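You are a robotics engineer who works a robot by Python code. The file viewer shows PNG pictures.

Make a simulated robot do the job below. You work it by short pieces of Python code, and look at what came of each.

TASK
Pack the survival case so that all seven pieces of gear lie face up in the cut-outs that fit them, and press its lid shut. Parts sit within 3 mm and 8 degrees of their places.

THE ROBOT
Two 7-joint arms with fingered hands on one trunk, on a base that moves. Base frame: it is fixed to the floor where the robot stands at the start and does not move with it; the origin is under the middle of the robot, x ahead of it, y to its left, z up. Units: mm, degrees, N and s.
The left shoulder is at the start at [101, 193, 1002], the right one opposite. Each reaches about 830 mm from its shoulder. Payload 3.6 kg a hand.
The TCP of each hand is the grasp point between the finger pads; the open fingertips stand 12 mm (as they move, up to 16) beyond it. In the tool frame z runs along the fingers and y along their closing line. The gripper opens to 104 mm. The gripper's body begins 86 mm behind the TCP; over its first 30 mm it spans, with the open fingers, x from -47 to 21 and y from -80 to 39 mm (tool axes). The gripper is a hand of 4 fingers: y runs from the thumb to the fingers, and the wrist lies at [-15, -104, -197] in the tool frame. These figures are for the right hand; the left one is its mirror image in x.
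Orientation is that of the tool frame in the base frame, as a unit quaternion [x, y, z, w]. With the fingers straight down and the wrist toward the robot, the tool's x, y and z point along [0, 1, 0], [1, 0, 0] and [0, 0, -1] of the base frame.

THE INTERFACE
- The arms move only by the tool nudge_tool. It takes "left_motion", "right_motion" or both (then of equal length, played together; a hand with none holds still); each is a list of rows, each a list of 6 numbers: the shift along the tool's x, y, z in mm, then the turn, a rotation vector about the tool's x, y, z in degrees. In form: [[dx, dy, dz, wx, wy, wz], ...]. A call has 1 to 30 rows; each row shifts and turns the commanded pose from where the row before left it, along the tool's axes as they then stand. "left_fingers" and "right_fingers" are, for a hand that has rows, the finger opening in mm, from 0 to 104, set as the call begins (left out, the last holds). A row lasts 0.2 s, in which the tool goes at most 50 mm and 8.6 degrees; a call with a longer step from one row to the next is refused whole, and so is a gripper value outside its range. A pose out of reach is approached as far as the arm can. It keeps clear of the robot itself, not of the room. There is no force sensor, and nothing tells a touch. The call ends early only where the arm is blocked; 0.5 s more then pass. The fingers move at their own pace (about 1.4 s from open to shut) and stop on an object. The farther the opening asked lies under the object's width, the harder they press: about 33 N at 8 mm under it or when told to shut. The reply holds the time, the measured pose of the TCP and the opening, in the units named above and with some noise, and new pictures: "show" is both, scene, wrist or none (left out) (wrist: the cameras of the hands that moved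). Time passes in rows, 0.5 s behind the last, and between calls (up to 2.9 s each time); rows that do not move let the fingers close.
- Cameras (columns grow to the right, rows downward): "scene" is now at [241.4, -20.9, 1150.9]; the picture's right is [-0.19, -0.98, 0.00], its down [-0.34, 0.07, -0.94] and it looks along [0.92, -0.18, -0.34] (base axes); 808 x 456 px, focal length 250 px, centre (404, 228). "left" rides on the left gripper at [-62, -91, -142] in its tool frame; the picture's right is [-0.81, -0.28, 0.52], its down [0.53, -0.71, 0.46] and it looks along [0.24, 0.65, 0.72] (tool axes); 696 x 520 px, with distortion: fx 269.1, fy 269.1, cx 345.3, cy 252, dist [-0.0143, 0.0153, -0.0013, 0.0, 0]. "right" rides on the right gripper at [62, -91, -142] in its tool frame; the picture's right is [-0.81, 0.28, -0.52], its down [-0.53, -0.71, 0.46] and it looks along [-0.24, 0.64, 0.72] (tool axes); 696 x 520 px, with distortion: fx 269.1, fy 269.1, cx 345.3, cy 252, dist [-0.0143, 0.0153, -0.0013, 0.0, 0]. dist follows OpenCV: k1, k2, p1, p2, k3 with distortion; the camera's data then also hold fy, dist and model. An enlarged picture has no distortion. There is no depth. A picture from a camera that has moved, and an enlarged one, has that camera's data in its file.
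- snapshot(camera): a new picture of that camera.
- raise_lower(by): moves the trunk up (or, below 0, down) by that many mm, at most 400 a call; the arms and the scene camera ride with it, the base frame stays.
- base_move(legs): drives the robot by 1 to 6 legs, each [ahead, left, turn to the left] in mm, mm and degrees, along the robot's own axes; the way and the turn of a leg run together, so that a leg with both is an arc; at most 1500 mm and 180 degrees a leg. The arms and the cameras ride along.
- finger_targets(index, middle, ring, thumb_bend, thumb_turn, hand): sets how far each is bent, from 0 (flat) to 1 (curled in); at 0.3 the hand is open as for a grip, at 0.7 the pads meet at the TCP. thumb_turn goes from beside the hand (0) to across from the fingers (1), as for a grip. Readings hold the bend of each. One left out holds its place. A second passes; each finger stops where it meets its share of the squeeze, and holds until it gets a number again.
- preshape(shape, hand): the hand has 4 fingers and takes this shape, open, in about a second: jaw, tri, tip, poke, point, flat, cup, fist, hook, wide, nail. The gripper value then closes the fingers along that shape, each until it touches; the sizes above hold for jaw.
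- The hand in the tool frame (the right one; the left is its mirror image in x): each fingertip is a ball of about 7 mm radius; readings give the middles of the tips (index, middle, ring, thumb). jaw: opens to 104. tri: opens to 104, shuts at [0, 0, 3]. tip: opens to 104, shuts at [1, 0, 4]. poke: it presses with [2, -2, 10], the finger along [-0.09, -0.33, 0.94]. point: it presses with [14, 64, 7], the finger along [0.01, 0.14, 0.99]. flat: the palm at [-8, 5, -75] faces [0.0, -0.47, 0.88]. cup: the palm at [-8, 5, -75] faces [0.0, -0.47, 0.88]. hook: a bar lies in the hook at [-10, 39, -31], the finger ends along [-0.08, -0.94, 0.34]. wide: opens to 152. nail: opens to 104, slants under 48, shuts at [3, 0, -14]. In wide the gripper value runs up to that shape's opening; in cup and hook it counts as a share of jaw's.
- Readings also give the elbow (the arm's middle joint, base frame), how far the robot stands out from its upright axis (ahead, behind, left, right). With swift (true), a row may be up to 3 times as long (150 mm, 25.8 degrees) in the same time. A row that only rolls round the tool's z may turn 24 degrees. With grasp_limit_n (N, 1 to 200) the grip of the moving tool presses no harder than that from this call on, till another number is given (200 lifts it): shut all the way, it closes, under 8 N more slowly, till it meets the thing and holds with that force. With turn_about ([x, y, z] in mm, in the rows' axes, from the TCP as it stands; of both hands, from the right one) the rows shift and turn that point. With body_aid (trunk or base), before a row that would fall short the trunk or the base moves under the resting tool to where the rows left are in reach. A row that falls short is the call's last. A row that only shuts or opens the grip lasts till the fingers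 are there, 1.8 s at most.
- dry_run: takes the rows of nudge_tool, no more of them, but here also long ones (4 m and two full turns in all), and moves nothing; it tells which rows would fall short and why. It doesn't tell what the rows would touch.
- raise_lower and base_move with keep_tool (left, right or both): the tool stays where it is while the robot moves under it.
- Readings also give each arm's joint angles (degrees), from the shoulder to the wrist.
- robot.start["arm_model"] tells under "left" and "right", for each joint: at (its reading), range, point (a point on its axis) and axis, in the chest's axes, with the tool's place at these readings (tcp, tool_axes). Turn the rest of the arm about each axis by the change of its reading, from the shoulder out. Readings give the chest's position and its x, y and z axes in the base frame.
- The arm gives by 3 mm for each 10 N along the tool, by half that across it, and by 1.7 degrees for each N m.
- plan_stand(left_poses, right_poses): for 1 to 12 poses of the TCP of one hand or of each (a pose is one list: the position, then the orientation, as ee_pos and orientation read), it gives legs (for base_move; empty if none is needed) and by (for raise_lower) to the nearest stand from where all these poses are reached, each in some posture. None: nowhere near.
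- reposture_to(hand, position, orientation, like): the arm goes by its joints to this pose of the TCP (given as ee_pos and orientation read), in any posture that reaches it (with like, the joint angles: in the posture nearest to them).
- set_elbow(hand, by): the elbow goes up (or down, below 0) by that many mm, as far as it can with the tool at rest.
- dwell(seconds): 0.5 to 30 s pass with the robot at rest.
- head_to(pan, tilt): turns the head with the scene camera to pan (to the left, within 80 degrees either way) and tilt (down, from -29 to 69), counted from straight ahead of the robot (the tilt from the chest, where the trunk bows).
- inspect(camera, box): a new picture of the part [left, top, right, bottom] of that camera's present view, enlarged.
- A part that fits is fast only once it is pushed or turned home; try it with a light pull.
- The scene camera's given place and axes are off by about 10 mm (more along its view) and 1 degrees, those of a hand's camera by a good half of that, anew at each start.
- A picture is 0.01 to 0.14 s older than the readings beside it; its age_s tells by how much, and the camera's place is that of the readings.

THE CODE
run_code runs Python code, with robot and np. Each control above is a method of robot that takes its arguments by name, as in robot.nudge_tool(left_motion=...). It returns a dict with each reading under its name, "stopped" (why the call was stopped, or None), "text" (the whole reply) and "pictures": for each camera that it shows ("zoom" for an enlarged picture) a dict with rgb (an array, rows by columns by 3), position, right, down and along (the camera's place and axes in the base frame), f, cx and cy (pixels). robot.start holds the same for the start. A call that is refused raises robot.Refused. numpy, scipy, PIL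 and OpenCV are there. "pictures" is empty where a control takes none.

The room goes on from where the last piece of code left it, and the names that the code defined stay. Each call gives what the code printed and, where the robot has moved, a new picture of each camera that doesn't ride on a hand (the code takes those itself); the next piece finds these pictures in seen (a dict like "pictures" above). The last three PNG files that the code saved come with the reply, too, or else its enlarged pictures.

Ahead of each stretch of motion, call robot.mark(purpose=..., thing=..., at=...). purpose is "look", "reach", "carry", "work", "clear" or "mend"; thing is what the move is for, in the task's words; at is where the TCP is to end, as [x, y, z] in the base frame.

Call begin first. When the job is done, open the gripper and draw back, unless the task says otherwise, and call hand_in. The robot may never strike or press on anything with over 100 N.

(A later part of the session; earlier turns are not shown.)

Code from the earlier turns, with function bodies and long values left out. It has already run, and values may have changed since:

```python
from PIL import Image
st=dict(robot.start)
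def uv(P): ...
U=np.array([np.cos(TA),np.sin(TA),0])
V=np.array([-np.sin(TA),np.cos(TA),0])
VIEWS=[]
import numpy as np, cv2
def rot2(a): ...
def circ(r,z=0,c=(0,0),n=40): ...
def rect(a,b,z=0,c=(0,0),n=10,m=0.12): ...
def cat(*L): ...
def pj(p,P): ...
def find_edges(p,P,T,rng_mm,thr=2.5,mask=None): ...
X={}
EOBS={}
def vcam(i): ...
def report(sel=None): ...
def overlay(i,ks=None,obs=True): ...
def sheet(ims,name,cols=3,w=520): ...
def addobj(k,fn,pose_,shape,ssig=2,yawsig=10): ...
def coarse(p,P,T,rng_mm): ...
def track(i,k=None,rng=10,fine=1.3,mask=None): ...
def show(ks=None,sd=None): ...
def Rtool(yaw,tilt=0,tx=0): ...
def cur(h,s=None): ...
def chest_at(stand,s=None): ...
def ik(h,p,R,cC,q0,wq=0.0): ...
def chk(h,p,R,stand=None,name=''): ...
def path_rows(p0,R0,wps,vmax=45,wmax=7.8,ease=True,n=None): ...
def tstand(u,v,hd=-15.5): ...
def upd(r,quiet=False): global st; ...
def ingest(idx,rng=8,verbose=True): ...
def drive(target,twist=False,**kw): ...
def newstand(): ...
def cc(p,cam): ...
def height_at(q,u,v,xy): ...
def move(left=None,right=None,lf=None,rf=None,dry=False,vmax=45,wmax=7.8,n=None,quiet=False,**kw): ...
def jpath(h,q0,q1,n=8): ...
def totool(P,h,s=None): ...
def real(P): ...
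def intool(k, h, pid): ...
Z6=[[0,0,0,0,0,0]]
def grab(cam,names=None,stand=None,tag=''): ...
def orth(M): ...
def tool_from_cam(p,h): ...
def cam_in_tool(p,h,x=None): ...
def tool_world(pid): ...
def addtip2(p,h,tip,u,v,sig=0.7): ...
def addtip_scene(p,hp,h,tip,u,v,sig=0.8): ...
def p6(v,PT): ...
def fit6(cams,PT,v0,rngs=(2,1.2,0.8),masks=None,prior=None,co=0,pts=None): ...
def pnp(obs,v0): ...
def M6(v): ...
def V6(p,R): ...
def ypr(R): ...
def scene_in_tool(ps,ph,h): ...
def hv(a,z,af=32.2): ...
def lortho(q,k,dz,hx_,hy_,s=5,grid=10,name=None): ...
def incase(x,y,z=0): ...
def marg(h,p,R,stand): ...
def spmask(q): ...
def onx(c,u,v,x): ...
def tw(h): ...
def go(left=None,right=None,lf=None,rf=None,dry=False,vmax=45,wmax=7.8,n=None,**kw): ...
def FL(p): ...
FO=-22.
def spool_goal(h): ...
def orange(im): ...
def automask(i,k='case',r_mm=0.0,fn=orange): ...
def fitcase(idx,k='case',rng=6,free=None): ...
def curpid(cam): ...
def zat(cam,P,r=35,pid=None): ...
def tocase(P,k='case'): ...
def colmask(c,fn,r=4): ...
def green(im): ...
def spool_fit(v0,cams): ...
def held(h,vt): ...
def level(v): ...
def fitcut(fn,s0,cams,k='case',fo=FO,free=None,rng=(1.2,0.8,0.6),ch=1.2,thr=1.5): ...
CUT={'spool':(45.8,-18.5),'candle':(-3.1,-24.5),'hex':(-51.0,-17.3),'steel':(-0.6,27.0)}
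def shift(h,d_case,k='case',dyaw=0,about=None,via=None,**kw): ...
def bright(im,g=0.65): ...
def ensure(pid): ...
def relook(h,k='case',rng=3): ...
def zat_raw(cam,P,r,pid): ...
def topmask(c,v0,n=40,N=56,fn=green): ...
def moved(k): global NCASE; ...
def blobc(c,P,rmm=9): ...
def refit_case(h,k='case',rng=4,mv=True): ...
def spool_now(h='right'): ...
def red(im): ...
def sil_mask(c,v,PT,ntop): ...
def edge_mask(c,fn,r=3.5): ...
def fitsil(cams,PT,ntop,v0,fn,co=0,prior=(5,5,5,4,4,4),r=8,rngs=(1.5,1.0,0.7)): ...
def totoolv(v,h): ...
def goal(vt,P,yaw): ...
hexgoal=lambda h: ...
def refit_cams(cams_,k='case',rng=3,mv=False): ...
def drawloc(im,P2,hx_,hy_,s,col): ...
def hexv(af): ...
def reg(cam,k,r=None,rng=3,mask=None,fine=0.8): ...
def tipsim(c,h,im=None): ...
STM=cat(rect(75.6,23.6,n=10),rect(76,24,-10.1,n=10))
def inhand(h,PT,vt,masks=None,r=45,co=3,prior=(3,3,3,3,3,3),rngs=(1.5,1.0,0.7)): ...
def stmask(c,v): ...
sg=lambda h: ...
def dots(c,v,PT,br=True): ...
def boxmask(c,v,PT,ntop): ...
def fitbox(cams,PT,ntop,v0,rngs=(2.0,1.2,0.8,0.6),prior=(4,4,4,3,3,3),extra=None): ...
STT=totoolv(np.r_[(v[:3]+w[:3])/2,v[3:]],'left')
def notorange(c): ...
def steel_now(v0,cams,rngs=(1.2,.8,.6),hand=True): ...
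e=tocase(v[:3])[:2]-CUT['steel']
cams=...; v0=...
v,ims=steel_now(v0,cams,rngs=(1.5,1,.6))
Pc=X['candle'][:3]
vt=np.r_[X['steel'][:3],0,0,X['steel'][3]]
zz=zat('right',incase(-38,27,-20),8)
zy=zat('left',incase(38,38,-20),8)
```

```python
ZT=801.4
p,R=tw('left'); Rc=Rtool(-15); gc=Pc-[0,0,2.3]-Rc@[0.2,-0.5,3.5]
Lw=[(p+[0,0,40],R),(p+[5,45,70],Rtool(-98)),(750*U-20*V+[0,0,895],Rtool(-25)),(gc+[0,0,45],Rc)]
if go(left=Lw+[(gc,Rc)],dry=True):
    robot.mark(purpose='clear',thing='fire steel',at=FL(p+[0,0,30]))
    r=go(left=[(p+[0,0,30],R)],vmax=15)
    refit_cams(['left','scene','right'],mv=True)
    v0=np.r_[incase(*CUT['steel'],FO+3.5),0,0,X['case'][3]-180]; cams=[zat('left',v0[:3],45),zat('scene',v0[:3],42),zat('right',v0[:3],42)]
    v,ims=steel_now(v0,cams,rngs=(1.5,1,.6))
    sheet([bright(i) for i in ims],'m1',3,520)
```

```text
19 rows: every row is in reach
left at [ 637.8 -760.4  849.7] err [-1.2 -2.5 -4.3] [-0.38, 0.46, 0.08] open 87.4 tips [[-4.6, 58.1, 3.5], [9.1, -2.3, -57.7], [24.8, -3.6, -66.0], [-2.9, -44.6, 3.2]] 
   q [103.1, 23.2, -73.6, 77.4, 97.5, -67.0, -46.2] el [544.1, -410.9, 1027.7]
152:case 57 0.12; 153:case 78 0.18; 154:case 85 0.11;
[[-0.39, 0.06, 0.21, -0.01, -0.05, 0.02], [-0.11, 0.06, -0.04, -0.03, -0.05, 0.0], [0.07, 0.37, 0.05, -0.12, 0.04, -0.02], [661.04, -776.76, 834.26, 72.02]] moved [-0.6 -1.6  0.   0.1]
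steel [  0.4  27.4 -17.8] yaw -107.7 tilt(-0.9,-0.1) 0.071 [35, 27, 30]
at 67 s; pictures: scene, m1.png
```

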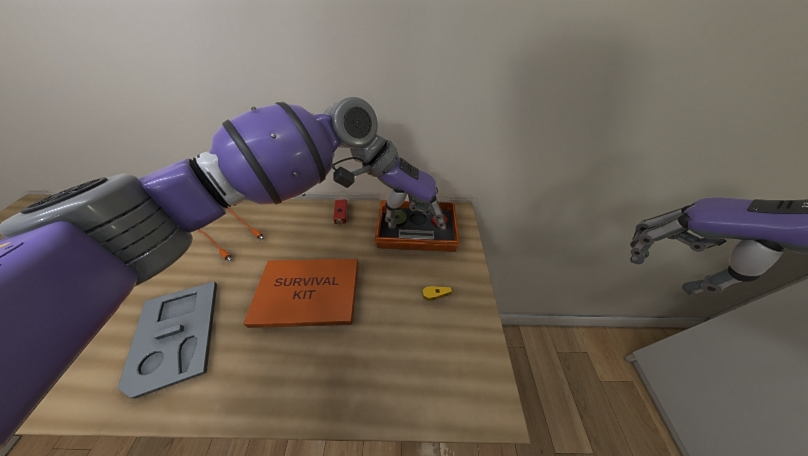

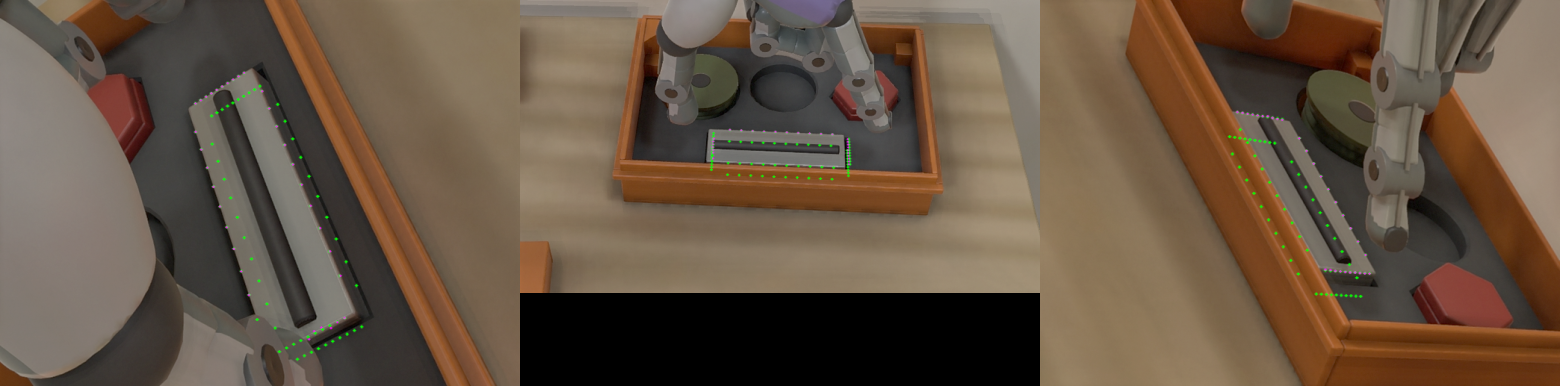

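```python
old=[k for (i,k) in EOBS if i==141][0]; pc=X[old]
Ps=rot2(pc[3])@np.array([-2.05,25.3+12,12.8])+pc[:3]; ax=rot2(-107.4)@[1,0,0]
ims=[]
for i in (141,142,140):
    c=vcam(i); s=12; a=np.arange(-45,45,1/s); z=np.arange(5,-17,-1/s); A_,Z_=np.meshgrid(a,z); P=Ps+A_.ravel()[:,None]*ax+Z_.ravel()[:,None]*[0,0,1]
    w=pj(c,P).astype(np.float32)-.5; im=bright(cv2.remap(c['rgb'],w[:,0].reshape(A_.shape),w[:,1].reshape(A_.shape),cv2.INTER_CUBIC))
    for zz in range(0,-16,-2): cv2.line(im,(0,(5-zz)*s),(60,(5-zz)*s),(0,255,255),1); cv2.line(im,(500,(5-zz)*s),(540,(5-zz)*s),(0,255,255),1); cv2.putText(im,str(zz),(542,(5-zz)*s+4),0,.4,(255,255,0),1)
    ims.append(im)
Image.fromarray(np.vstack(ims)).save('m1.png')
```

```text
at 67 s; pictures: m1.png
```

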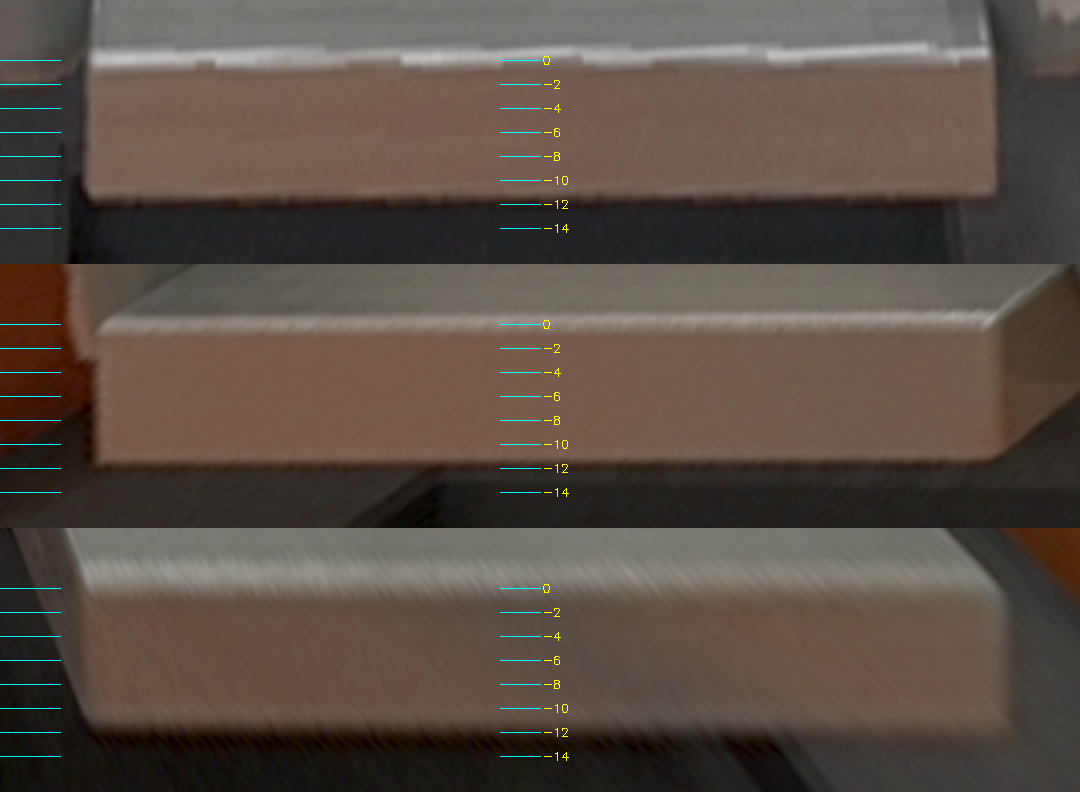

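```python
ZT=801.0
p,R=tw('left')
Lw=[(p+[3,20,35],Rtool(-103)),(750*U-20*V+[0,0,895],Rtool(-25)),(gc+[0,0,35],Rc)]
robot.mark(purpose='reach',thing='candle',at=FL(gc))
r=go(left=Lw,lf=52)
ids=refit_cams(['scene','right'],mv=True)
n0=len(VIEWS); print(grab('left',['candle']),grab('scene',['candle','matches','btn','tray','lid']),grab('right',['lid']))
sheet([overlay(i) for i in range(n0,len(VIEWS))],'m1',3,500)
```

```text
left at [766.  -94.5 854.3] err [ 1.1 -0.8  2.9] [-0.01, 0.08, -0.58] open 51.6 tips [[0.2, 33.3, 3.8], [8.1, -3.9, -47.0], [25.4, -6.5, -54.5], [0.3, -33.6, 2.9]] 
   q [93.0, 77.2, -65.5, 45.6, 112.2, -53.7, -42.4] el [406.5, -167.2, 1084.6]
155:case 96 0.06; 156:case 92 0.09;
[[0.02, 0.0, -0.03, -0.0, 0.01, -0.0], [0.03, -0.14, 0.09, -0.04, 0.01, -0.03], [662.03, -775.2, 834.26, 71.98]] moved [ 1.   1.6 -0.  -0. ]
(69, [(157, 'candle')]) (70, [(158, 'candle'), (159, 'matches'), (160, 'btn'), (161, 'tray'), (162, 'lid')]) (71, [])
at 71 s; pictures: scene, m1.png
```

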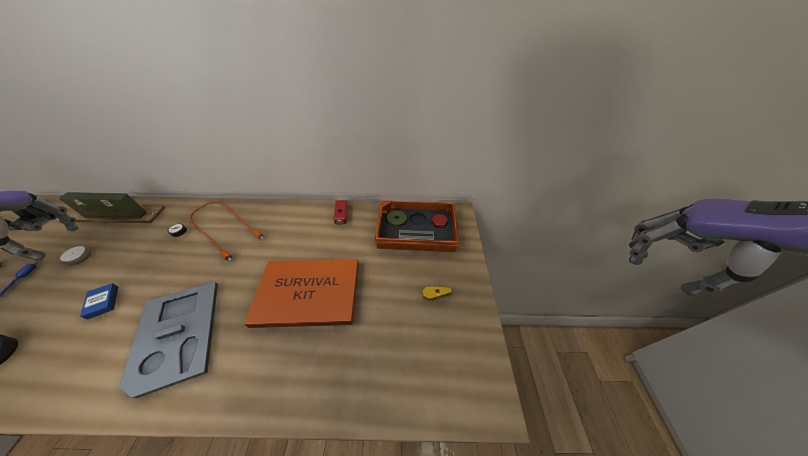

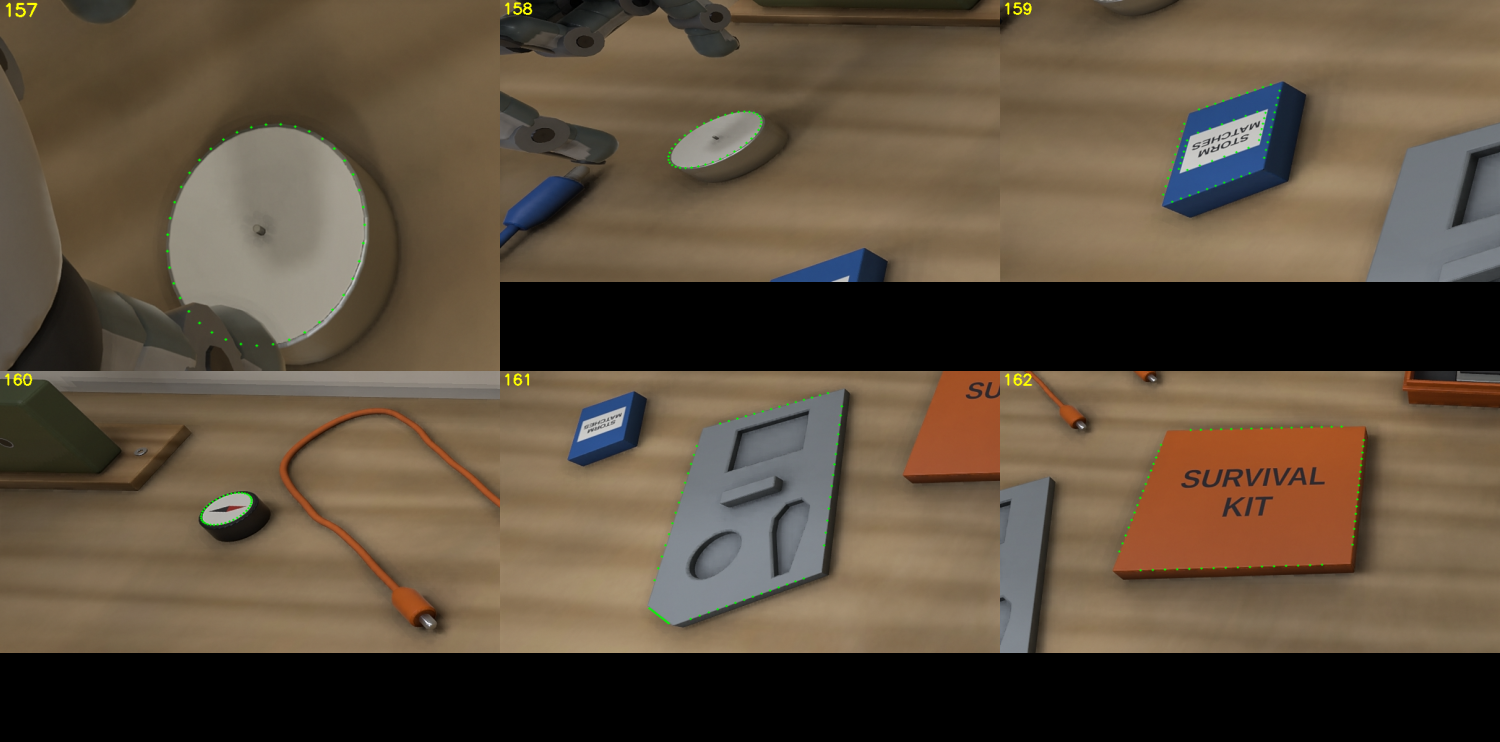

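```python
for k in [k for k in EOBS if k[0] in (152,153,154)]: EOBS.pop(k)
sd=ingest([157,158,159,160,161,162],rng=2,verbose=False); show(['candle','tray','matches','btn','lid'],sd)
Pc=X['candle'][:3].copy(); gc=Pc-[0,0,2.6]-Rc@[0.2,-0.3,3.4]
r=go(left=[(gc+[0,0,15],Rc),(gc-[0,0,.7],Rc)],vmax=14)
i=reg('left','candle',25,mask=lambda c,w:(w[:,1]<330)&(w[:,0]>200))
p,R=tw('left'); print('in tool',R.T@(X['candle'][:3]-p))
zs_=zat('scene',X['candle'][:3],35)
sheet([tipsim(vcam(i),'left',overlay(i)),tipsim(zs_,'left')],'m1',2,700)
```

```text
candle [764.38, -93.44, 815.28, 0.0] [18.5] +-[0.56, 0.52, 0.44, 0.01]
tray [544.33, -328.1, 809.5, 185.88] [158.2, 108.2, 19.7] +-[0.51, 0.47, 0.41, 0.12]
matches [640.29, -187.68, 814.54, 14.21] [51.8, 35.8, 21.0, 28.9] +-[0.5, 0.45, 0.41, 0.26]
btn [789.78, -265.45, 814.12, -0.0] [12.6] +-[0.58, 0.56, 0.43, 0.01]
lid [565.94, -537.6, 818.11, 76.73] [172.3, 122.4] +-[0.64, 0.58, 0.39, 0.13]
left at [765.7 -91.9 812.3] err [ 1.   1.8 -3.1] [-0.2, 0.09, 0.46] open 51.6 tips [[0.2, 33.3, 3.8], [8.1, -3.9, -47.0], [25.4, -6.5, -54.5], [0.3, -33.6, 2.9]] 
   q [87.1, 74.4, -64.5, 41.6, 116.6, -49.5, -46.5] el [413.3, -172.6, 1063.6]
163:candle 26 0.15;
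[-0.62, -0.14, 0.13, 0.03, -0.07, 0.01]
in tool [-2.4 -1.3 -2.5]
at 72 s; pictures: scene, m1.png
```

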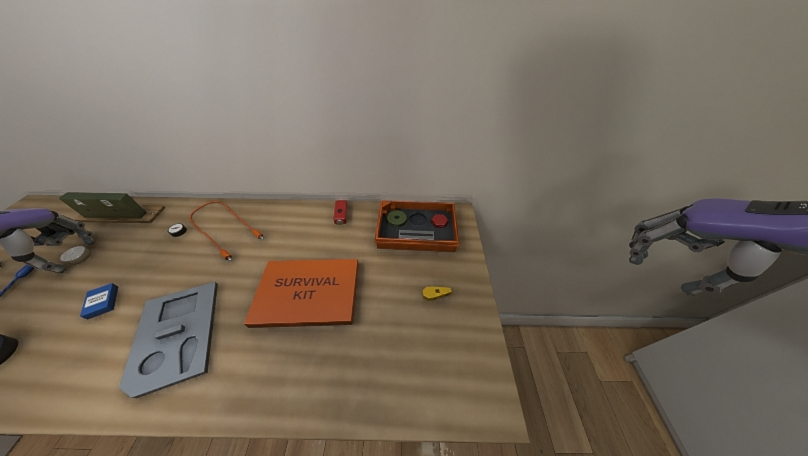

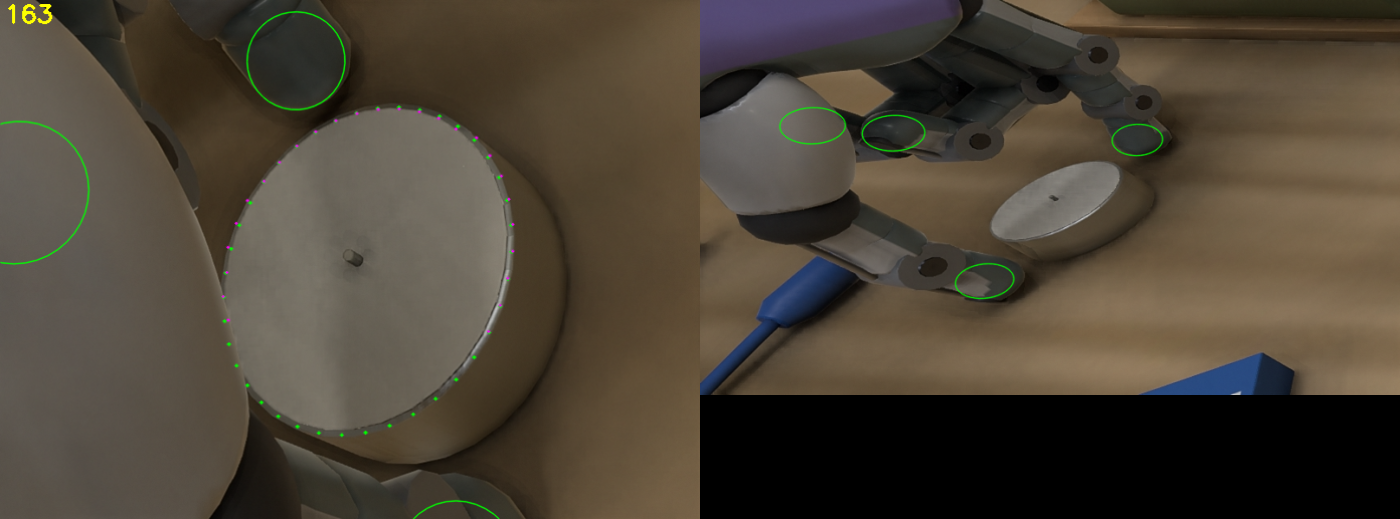

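```python
r=upd(robot.nudge_tool(left_motion=[[-2.6,-0.8,-3.0,0,0,0]]),True)
i=reg('left','candle',25,mask=lambda c,w:(w[:,1]<330)&(w[:,0]>200))
p,R=tw('left'); e=R.T@(X['candle'][:3]-p); print('in tool',e)
if abs(e[0]-.2)<1.5 and -1.2<e[2]<1.8:
    r=upd(robot.nudge_tool(left_motion=Z6,left_fingers=0,grasp_limit_n=10),True); print(st['left_opening'],st['left_fingertips'])
    CAT=totoolv(np.r_[X['candle'][:3],0,0,0],'left')
    robot.mark(purpose='carry',thing='candle',at=FL(incase(*CUT['candle'],FO+12)))
    p,R=tw('left'); r=go(left=[(p+[0,0,30],R)],vmax=12)
    v0=held('left',CAT); cams=[zat('left',v0[:3]-[0,0,6],25),zat('scene',v0[:3]-[0,0,6],25)]
    CAM_=cat(circ(18.9),circ(19,-14.2)); sheet([dots(c,v0,CAM_) for c in cams],'m1',2,700)
```

```text
164:candle 25 0.11;
[0.54, 0.07, -0.02, -0.01, 0.09, -0.03]
in tool [-0.6  0.1 -0.3]
33.2 [[0.6, 22.1, 3.7], [9.2, -2.8, -51.8], [25.5, -7.4, -60.0], [-1.1, -25.6, 2.9]]
left at [763.2 -95.4 845.5] err [-2.  -3.   0.3] [0.1, 0.03, -0.08] open 32.7 tips [[0.6, 22.1, 3.7], [8.2, -2.5, -58.5], [24.4, -4.1, -65.5], [0.0, -25.1, 3.0]] 
   q [89.5, 78.4, -64.1, 48.2, 112.4, -51.4, -40.6] el [402.0, -165.0, 1084.5]
at 76 s; pictures: scene, m1.png
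```

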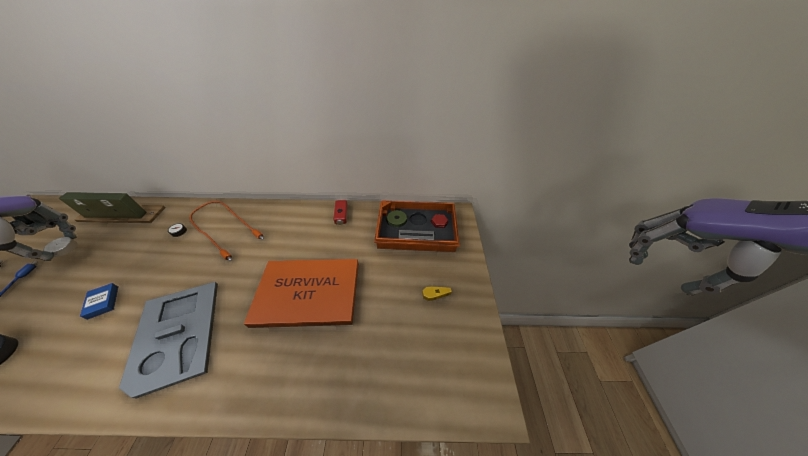

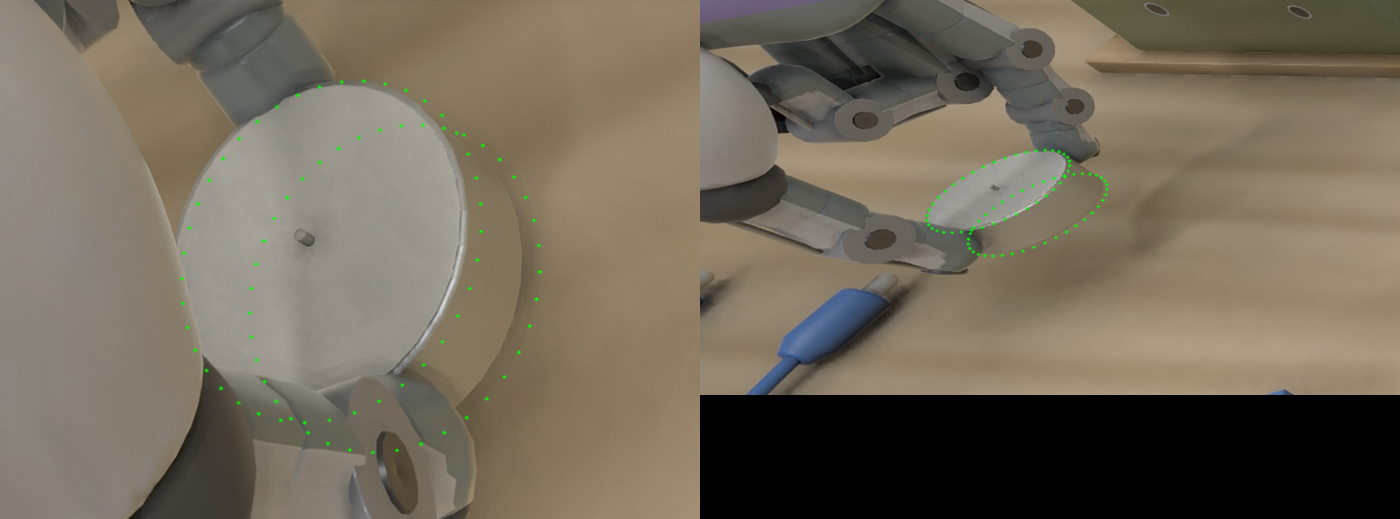

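```python
CAM_=cat(circ(18.7),circ(19,-14.0))
def cmask(c,v):
    m=sil_mask(c,v,CAM_,40); m[:40]=True; return m
v,ims,res,n=fit6(cams[:1],CAM_,v0,masks=[cmask(cams[0],v0)],co=3,prior=[2,2,1,2,2,2]); CAT=totoolv(v,'left'); print(CAT[:3],ypr(M6(v)),res,n)
Rin=Rtool(X['case'][3]-90-47)
cg=lambda h:(incase(*CUT['candle'],FO+14+h)-Rin@CAT[:3],Rin)
p,R=tw('left')
Lw=[(750*U+20*V+[0,0,895],Rtool(-22)),(cg(62)[0]+[-5,50,0],Rtool(-60)),cg(27)]
if go(left=Lw+[cg(-2)],dry=True):
    r=go(left=Lw)
    refit_cams(['left','scene','right'])
    v0=level(held('left',CAT)); print('by hand',tocase(v0[:3]))
    cams=[zat('left',v0[:3]-[0,0,6],25),zat('scene',v0[:3]-[0,0,6],25),zat('right',v0[:3]-[0,0,6],25)]
    v,ims,res,n=fit6(cams,CAM_,v0,masks=[cmask(c,v0) for c in cams],rngs=(2,1.2,.8,.6),prior=[4,4,4,3,3,3]); print(tocase(v[:3]),totoolv(v,'left')[:3],ypr(M6(v)),res,n)
    sheet([bright(i) for i in ims],'m1',2,700)
```

```text
[1.3 3.  3.9] yaw -0.1 tilt(-0.6,-1.3) 0.1275373189248335 [46]
18 rows: every row is in reach
left at [ 681.1 -782.   854. ] err [-0.6  1.6 -3.2] [-0.05, -0.02, -0.15] open 32.3 tips [[0.6, 22.1, 3.7], [8.2, -2.5, -58.5], [24.4, -4.1, -65.5], [0.0, -25.1, 3.0]] 
   q [104.0, 23.0, -75.4, 84.6, 66.9, -58.9, 10.1] el [545.5, -411.2, 1036.5]
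165:case 70 0.17; 166:case 84 0.05; 167:case 79 0.08;
[[0.02, -0.21, -0.53, 0.04, 0.01, 0.01], [0.03, 0.01, 0.0, -0.0, 0.02, 0.0], [0.01, -0.14, 0.11, -0.04, 0.01, -0.04]] 
by hand [ -1.9 -23.1  16.4]
[ -1.8 -22.4  18.5] [0.8 2.4 1.7] yaw 0.0 tilt(-1.3,-2.0) 0.22325596018870814 [44, 39, 15]
at 80 s; pictures: scene, m1.png
```

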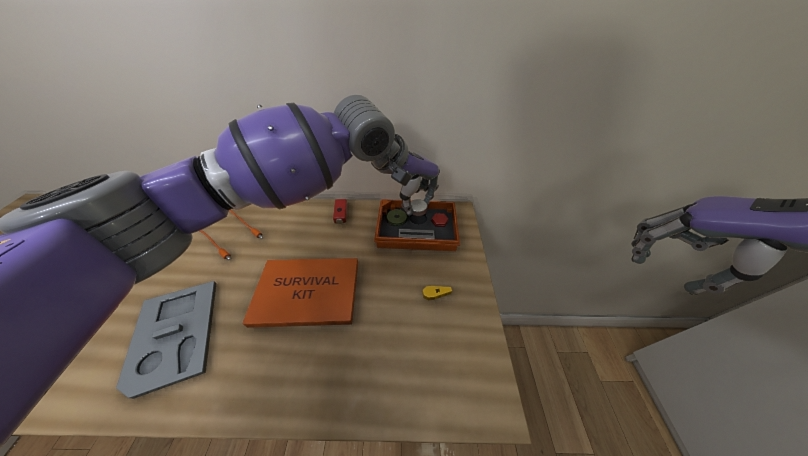

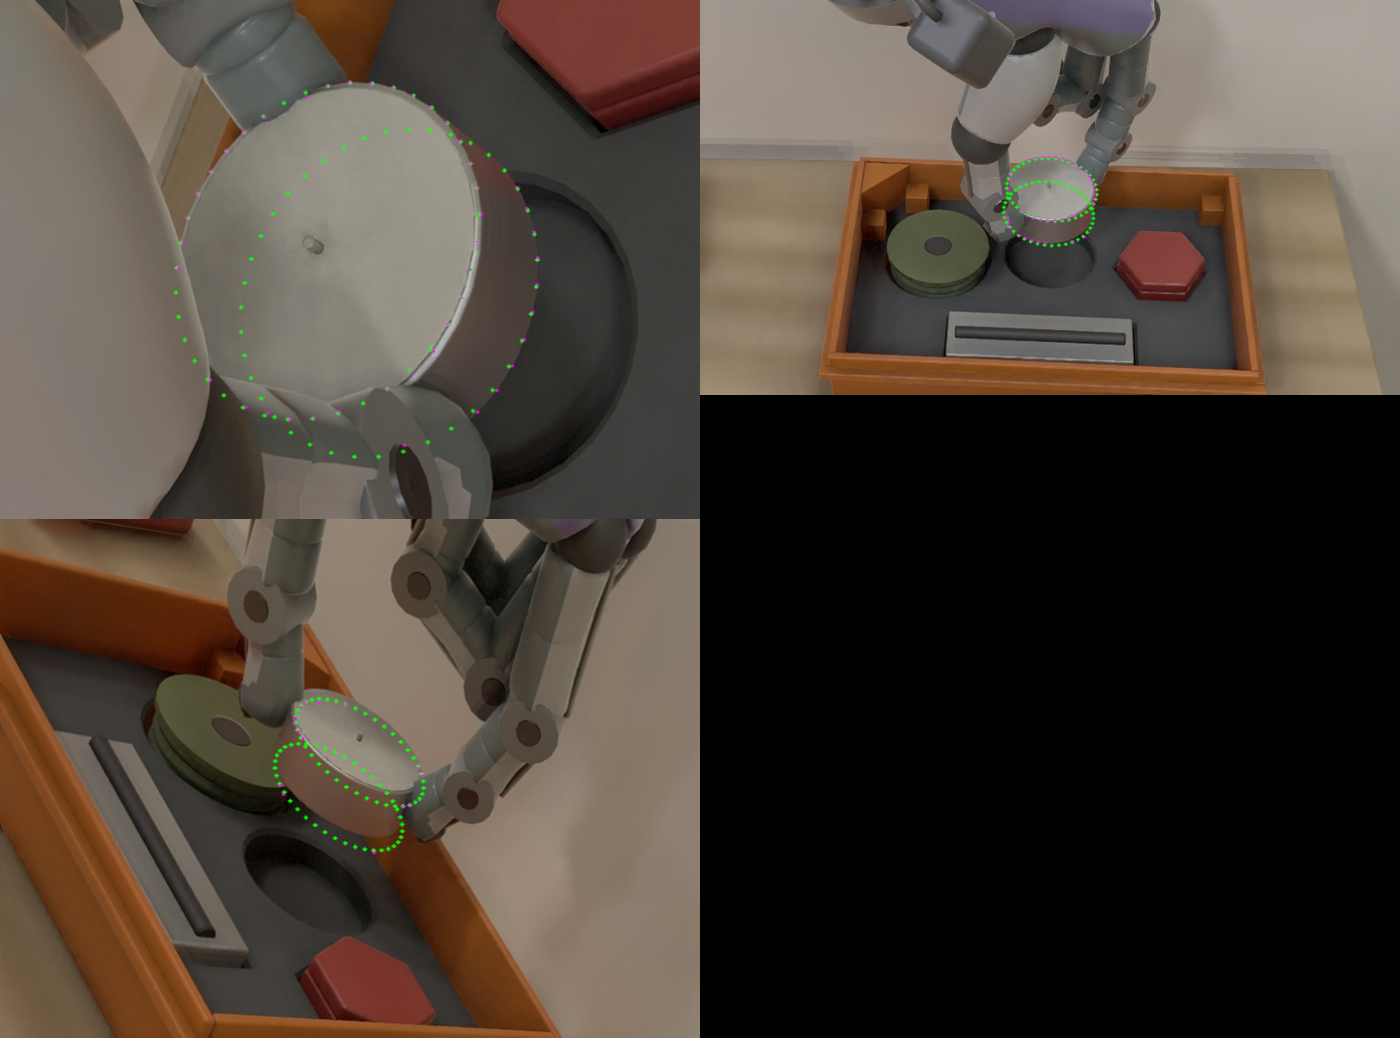

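```python
CAT[:3]=[-0.8,-0.5,-1.2]; v0=level(held('left',CAT))
for rt,hh in [(18.7,14.0),(18.9,13.5),(18.9,14.5)]:
    CAM_=cat(circ(rt),circ(19,-hh))
    v,ims,res,n=fit6(cams,CAM_,v0,masks=[cmask(c,v0) for c in cams],rngs=(1.2,1.0,.8,.6),co=4,prior=[4,4,4,3,3,3]); print(rt,hh,tocase(v[:3]),totoolv(v,'left')[:3],ypr(M6(v)),round(res,3),n)
sheet([bright(i) for i in ims],'m1',3,520)
```

```text
18.7 14.0 [ -0.4 -20.4  21. ] [ 0.4  0.1 -0.8] yaw 0.0 tilt(-0.6,0.9) 0.201 [39, 49, 51]
18.9 13.5 [ -0.6 -20.7  20.7] [ 0.4  0.4 -0.4] yaw -0.0 tilt(-0.5,-0.2) 0.156 [38, 50, 52]
18.9 14.5 [ -0.2 -20.3  21. ] [ 0.5 -0.2 -0.7] yaw -0.0 tilt(-0.1,0.9) 0.216 [34, 46, 46]
at 80 s; pictures: m1.png
```

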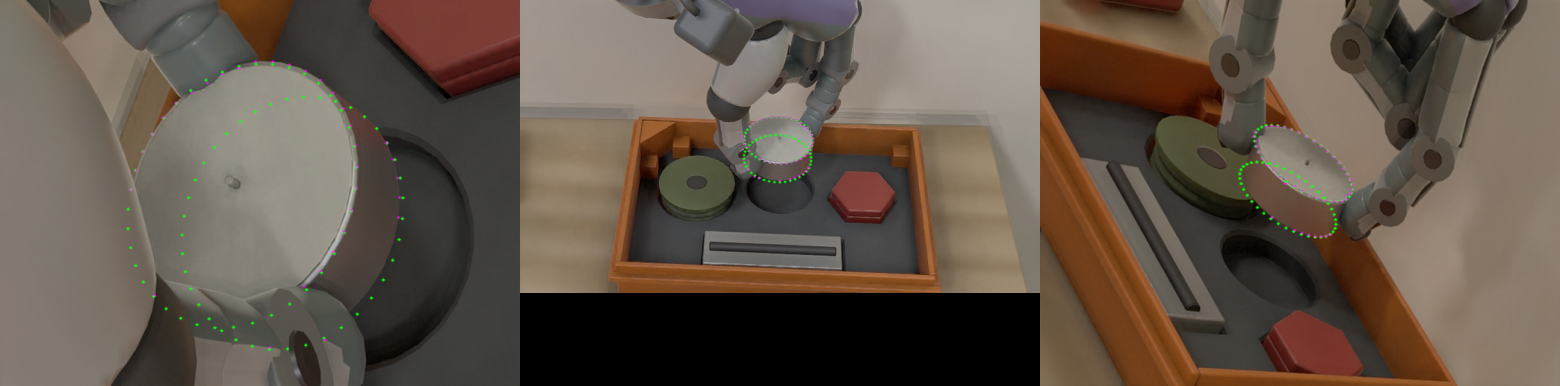

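```python
CAM_=cat(circ(18.5),circ(18.5,-13.5))
v,ims,res,n=fit6(cams,CAM_,v,masks=[cmask(c,v) for c in cams],rngs=(1.0,.8,.6),prior=[4,4,4,3,3,3]); print(tocase(v[:3]),ypr(M6(v)),round(res,3),n); CAT=totoolv(v,'left')
want=np.array([*CUT['candle'],FO+13.5+2.2])
r=shift('left',want-tocase(v[:3]),via=-7,vmax=9)
def candle_now(v0,co=3):
    cams=[zat('left',v0[:3]-[0,0,6],28),zat('scene',v0[:3]-[0,0,6],25),zat('right',v0[:3]-[0,0,6],25)]
    v,ims,res,n=fit6(cams,CAM_,v0,masks=[cmask(c,v0)&notorange(c)(CAM_,v0) for c in cams],rngs=(1.2,1.0,.8,.6),co=co,prior=[4,4,4,3,3,3]); print('candle',tocase(v[:3]),ypr(M6(v)),round(res,3),n); return v,ims
refit_cams(['left','scene','right'])
v0=level(held('left',CAT)); print('by hand',tocase(v0[:3]),'want',want); v,ims=candle_now(v0)
sheet([bright(i) for i in ims],'m1',2,700)
```

```text
[ -0.8 -20.1  21.1] yaw -0.0 tilt(-1.4,0.5) 0.153 [37, 50, 52]
left at [ 685.4 -787.3  829.7] err [ 1.1 -1.8  2.6] [-0.14, -0.08, 0.1] open 32.3 tips [[0.6, 22.1, 3.7], [8.2, -2.5, -58.5], [24.4, -4.1, -65.5], [0.0, -25.1, 3.0]] 
   q [102.3, 21.8, -77.3, 81.4, 66.2, -55.5, 8.9] el [541.7, -419.0, 1023.2]
168:case 68 0.10; 169:case 86 0.06; 170:case 85 0.11;
[[0.35, 0.74, -0.41, -0.11, 0.05, 0.04], [0.03, 0.01, 0.01, -0.0, 0.02, 0.0], [0.02, -0.11, 0.09, -0.04, 0.01, -0.02]] 
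by hand [ -3.5 -25.3  -4.1] want [ -3.1 -24.5  -6.3]
candle [ -3.8 -25.6  -4.3] yaw -0.0 tilt(-1.9,-0.4) 0.147 [38, 47, 45]
at 81 s; pictures: scene, m1.png
```

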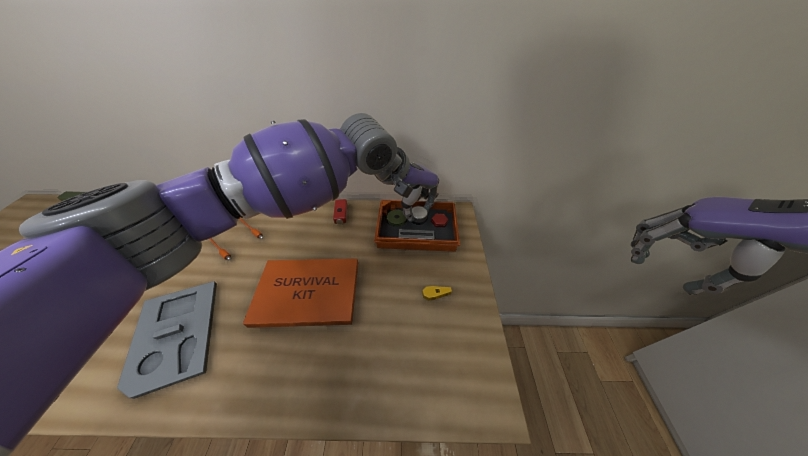

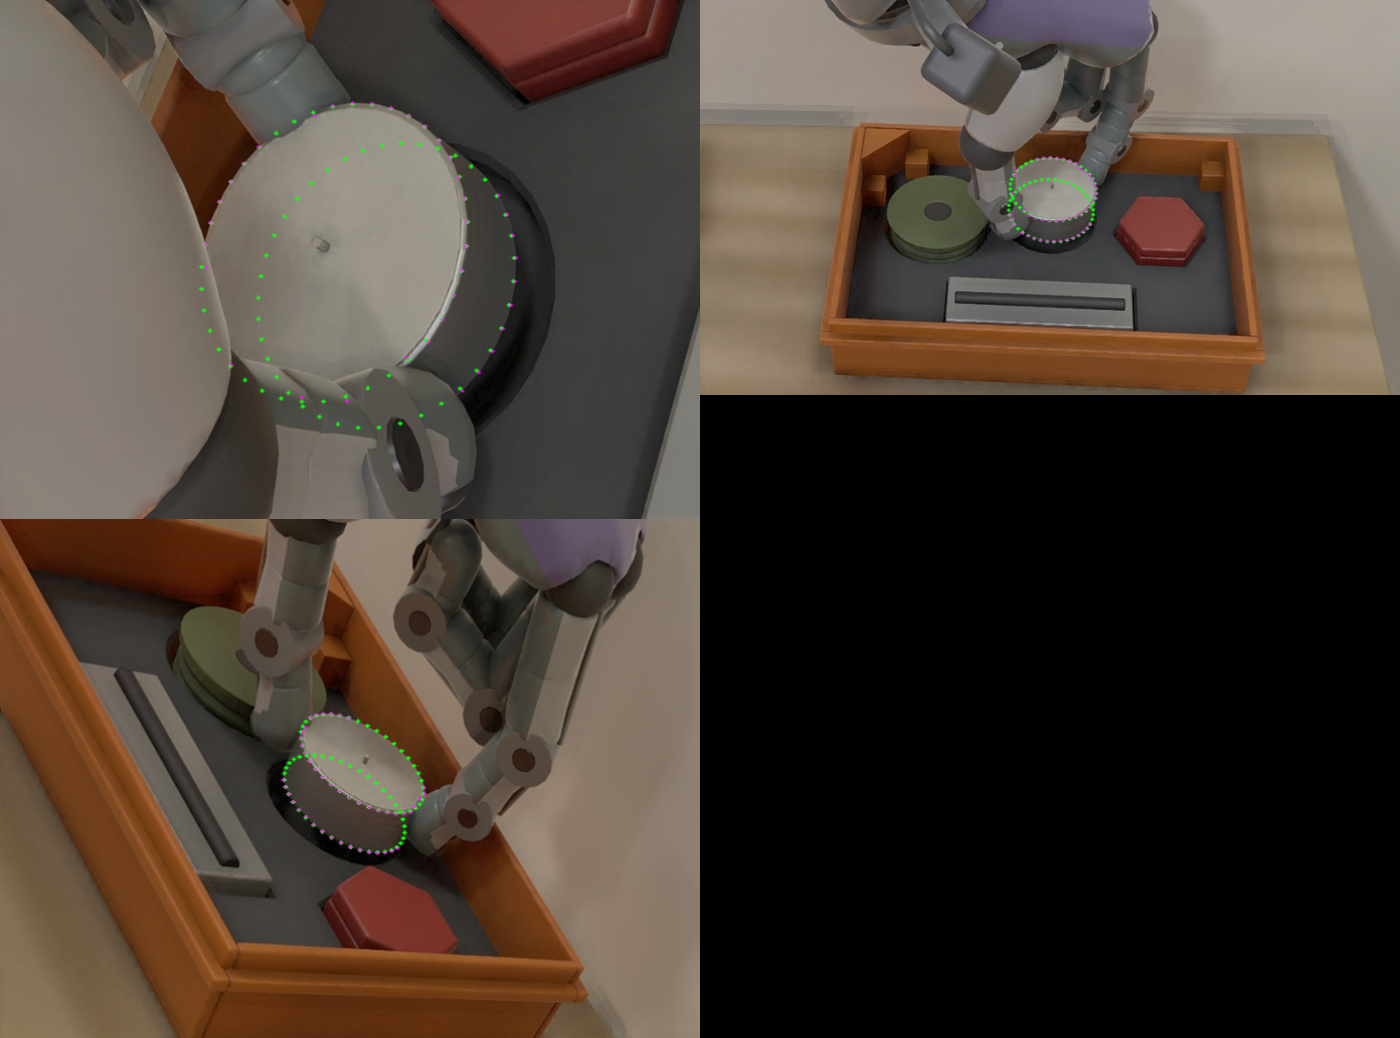

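```python
CAT=totoolv(v,'left')
r=shift('left',[0.7,1.4,-6.0],via=-1.5,vmax=3,n=3)
refit_cams(['left','scene','right'])
v0=level(held('left',CAT)); v,ims=candle_now(v0,co=2); bot=tocase(v[:3]-13.5*M6(v)[:,2]); print('bottom',bot,st['left_bend'])
if np.linalg.norm(bot[:2]-CUT['candle'])<1.3 and bot[2]<FO+1:
    robot.mark(purpose='clear',thing='candle',at=FL(cur('left')[0]+[0,0,50]))
    b=st['left_bend']; r=upd(robot.finger_targets(index=b[0]-0.025,thumb_bend=b[3]-0.035,hand='left'),True); print(st['left_fingertips'],st['left_bend'])
    refit_cams(['left','scene','right'],mv=True)
    v0=np.r_[incase(*CUT['candle'],FO+6),0,0,0]; cams=[zat('left',v0[:3],28),zat('scene',v0[:3],25),zat('right',v0[:3],25)]
    ims=[dots(c,v0,circ(18.5)) for c in cams]
sheet(ims,'m1',2,700)
```

```text
left at [ 685.6 -785.5  825.3] err [ 1.7 -0.4  2. ] [-0.13, -0.13, -0.05] open 32.3 tips [[0.6, 22.1, 3.7], [8.2, -2.5, -58.5], [24.4, -4.1, -65.5], [0.0, -25.1, 3.0]] 
   q [101.7, 22.1, -77.4, 81.6, 65.8, -54.9, 8.8] el [539.1, -415.9, 1021.8]
171:case 69 0.08; 172:case 84 0.06; 173:case 85 0.10;
[[0.98, 0.37, -0.55, -0.05, 0.12, 0.02], [0.03, 0.02, 0.01, -0.01, 0.01, 0.0], [0.01, -0.13, 0.09, -0.04, 0.01, -0.03]] 
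candle [ -2.9 -24.4  -8.8] yaw 0.0 tilt(-3.7,-0.4) 0.162 [40, 50, 56]
bottom [ -2.5 -25.2 -22.3] [0.58, 1.0, 1.0, 0.57, 1.0]
[[-0.8, 25.1, 4.5], [8.2, -2.5, -58.5], [24.4, -4.1, -65.5], [-0.4, -24.0, 2.8]] [0.55, 1.0, 1.0, 0.57, 1.0]
174:case 68 0.12; 175:case 86 0.07; 176:case 85 0.10;
[[0.85, 0.49, 0.67, -0.04, 0.11, 0.02], [0.01, -0.02, 0.01, 0.01, 0.01, -0.0], [0.08, -0.18, 0.1, -0.03, 0.02, -0.03], [662.6, -774.63, 834.3, 71.98]] moved [ 0.8  0.6  0.  -0. ]
at 83 s; pictures: scene, m1.png
```

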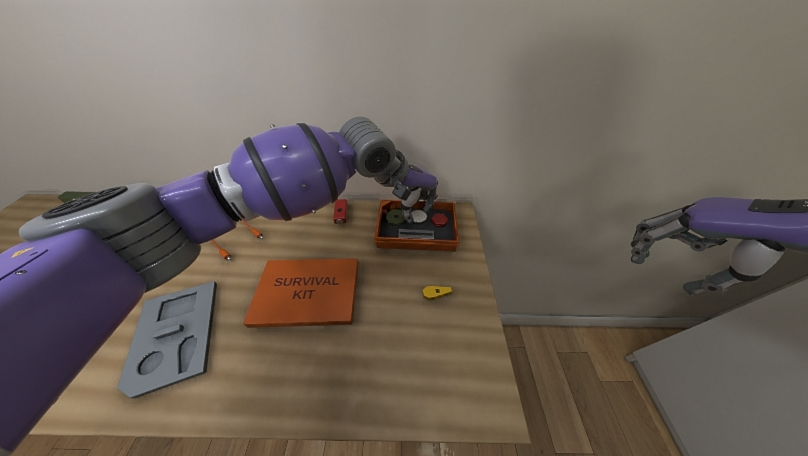

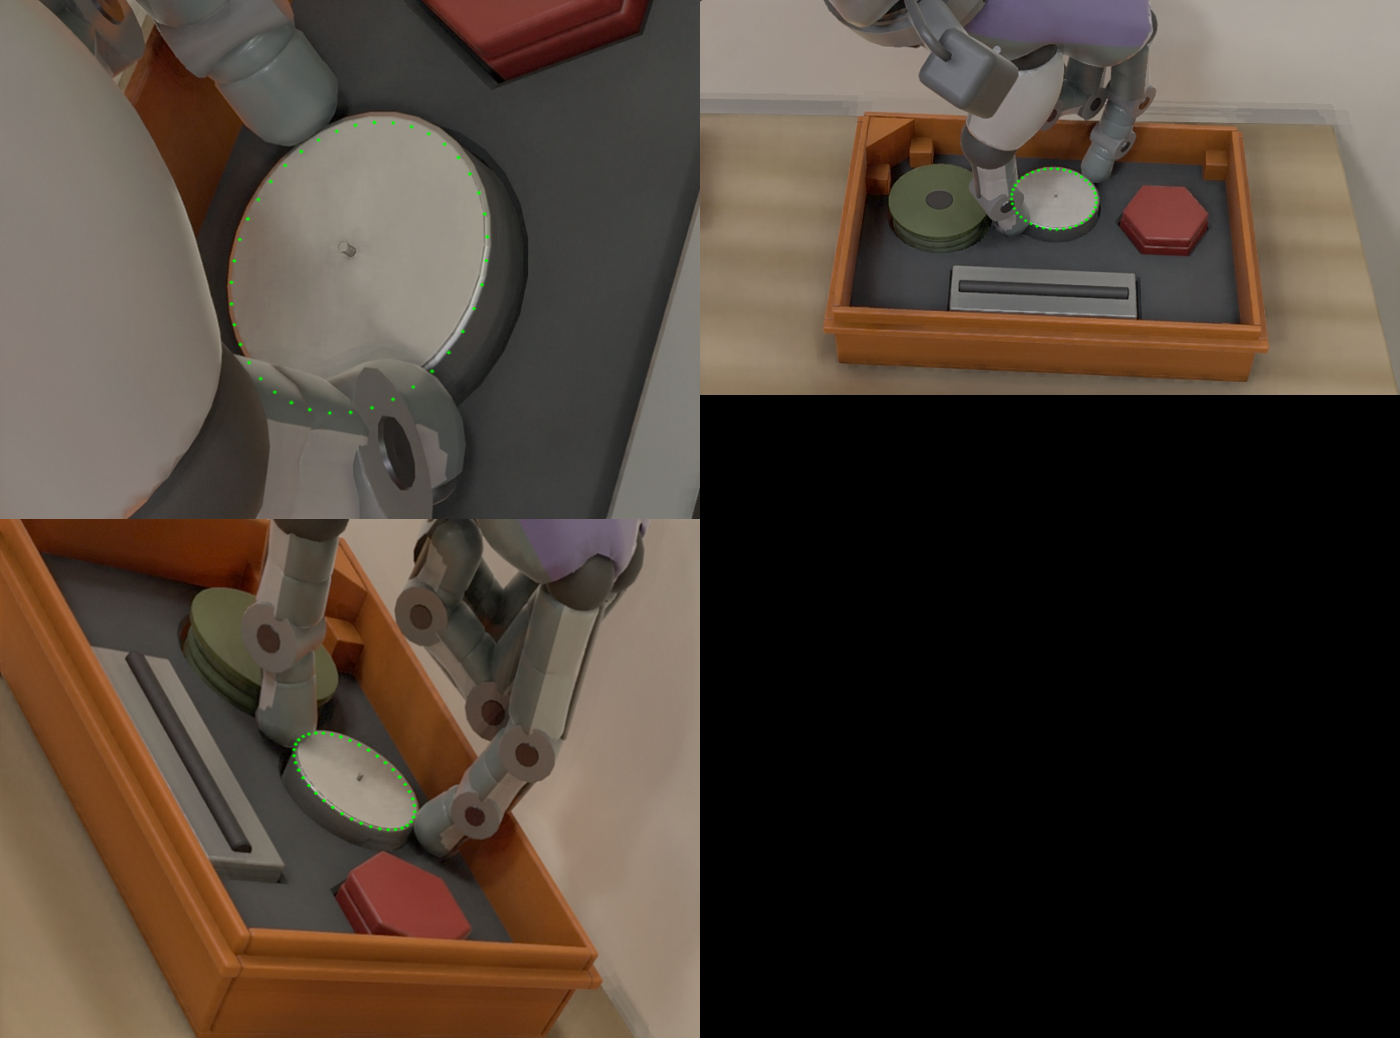

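```python
wp=np.array([499,-757,812,-96.])
Image.fromarray(np.vstack([np.hstack([lortho(vcam(i),wp,0,36,20,s=10,grid=5) for i in pair]) for pair in ((104,113),(84,11))])).save('m1.png')
Image.fromarray(np.vstack([lortho(vcam(i),'tray',0,82,57,s=7,grid=10) for i in (79,161)])).save('m2.png')
```

```text
at 83 s; pictures: m1.png, m2.png
```

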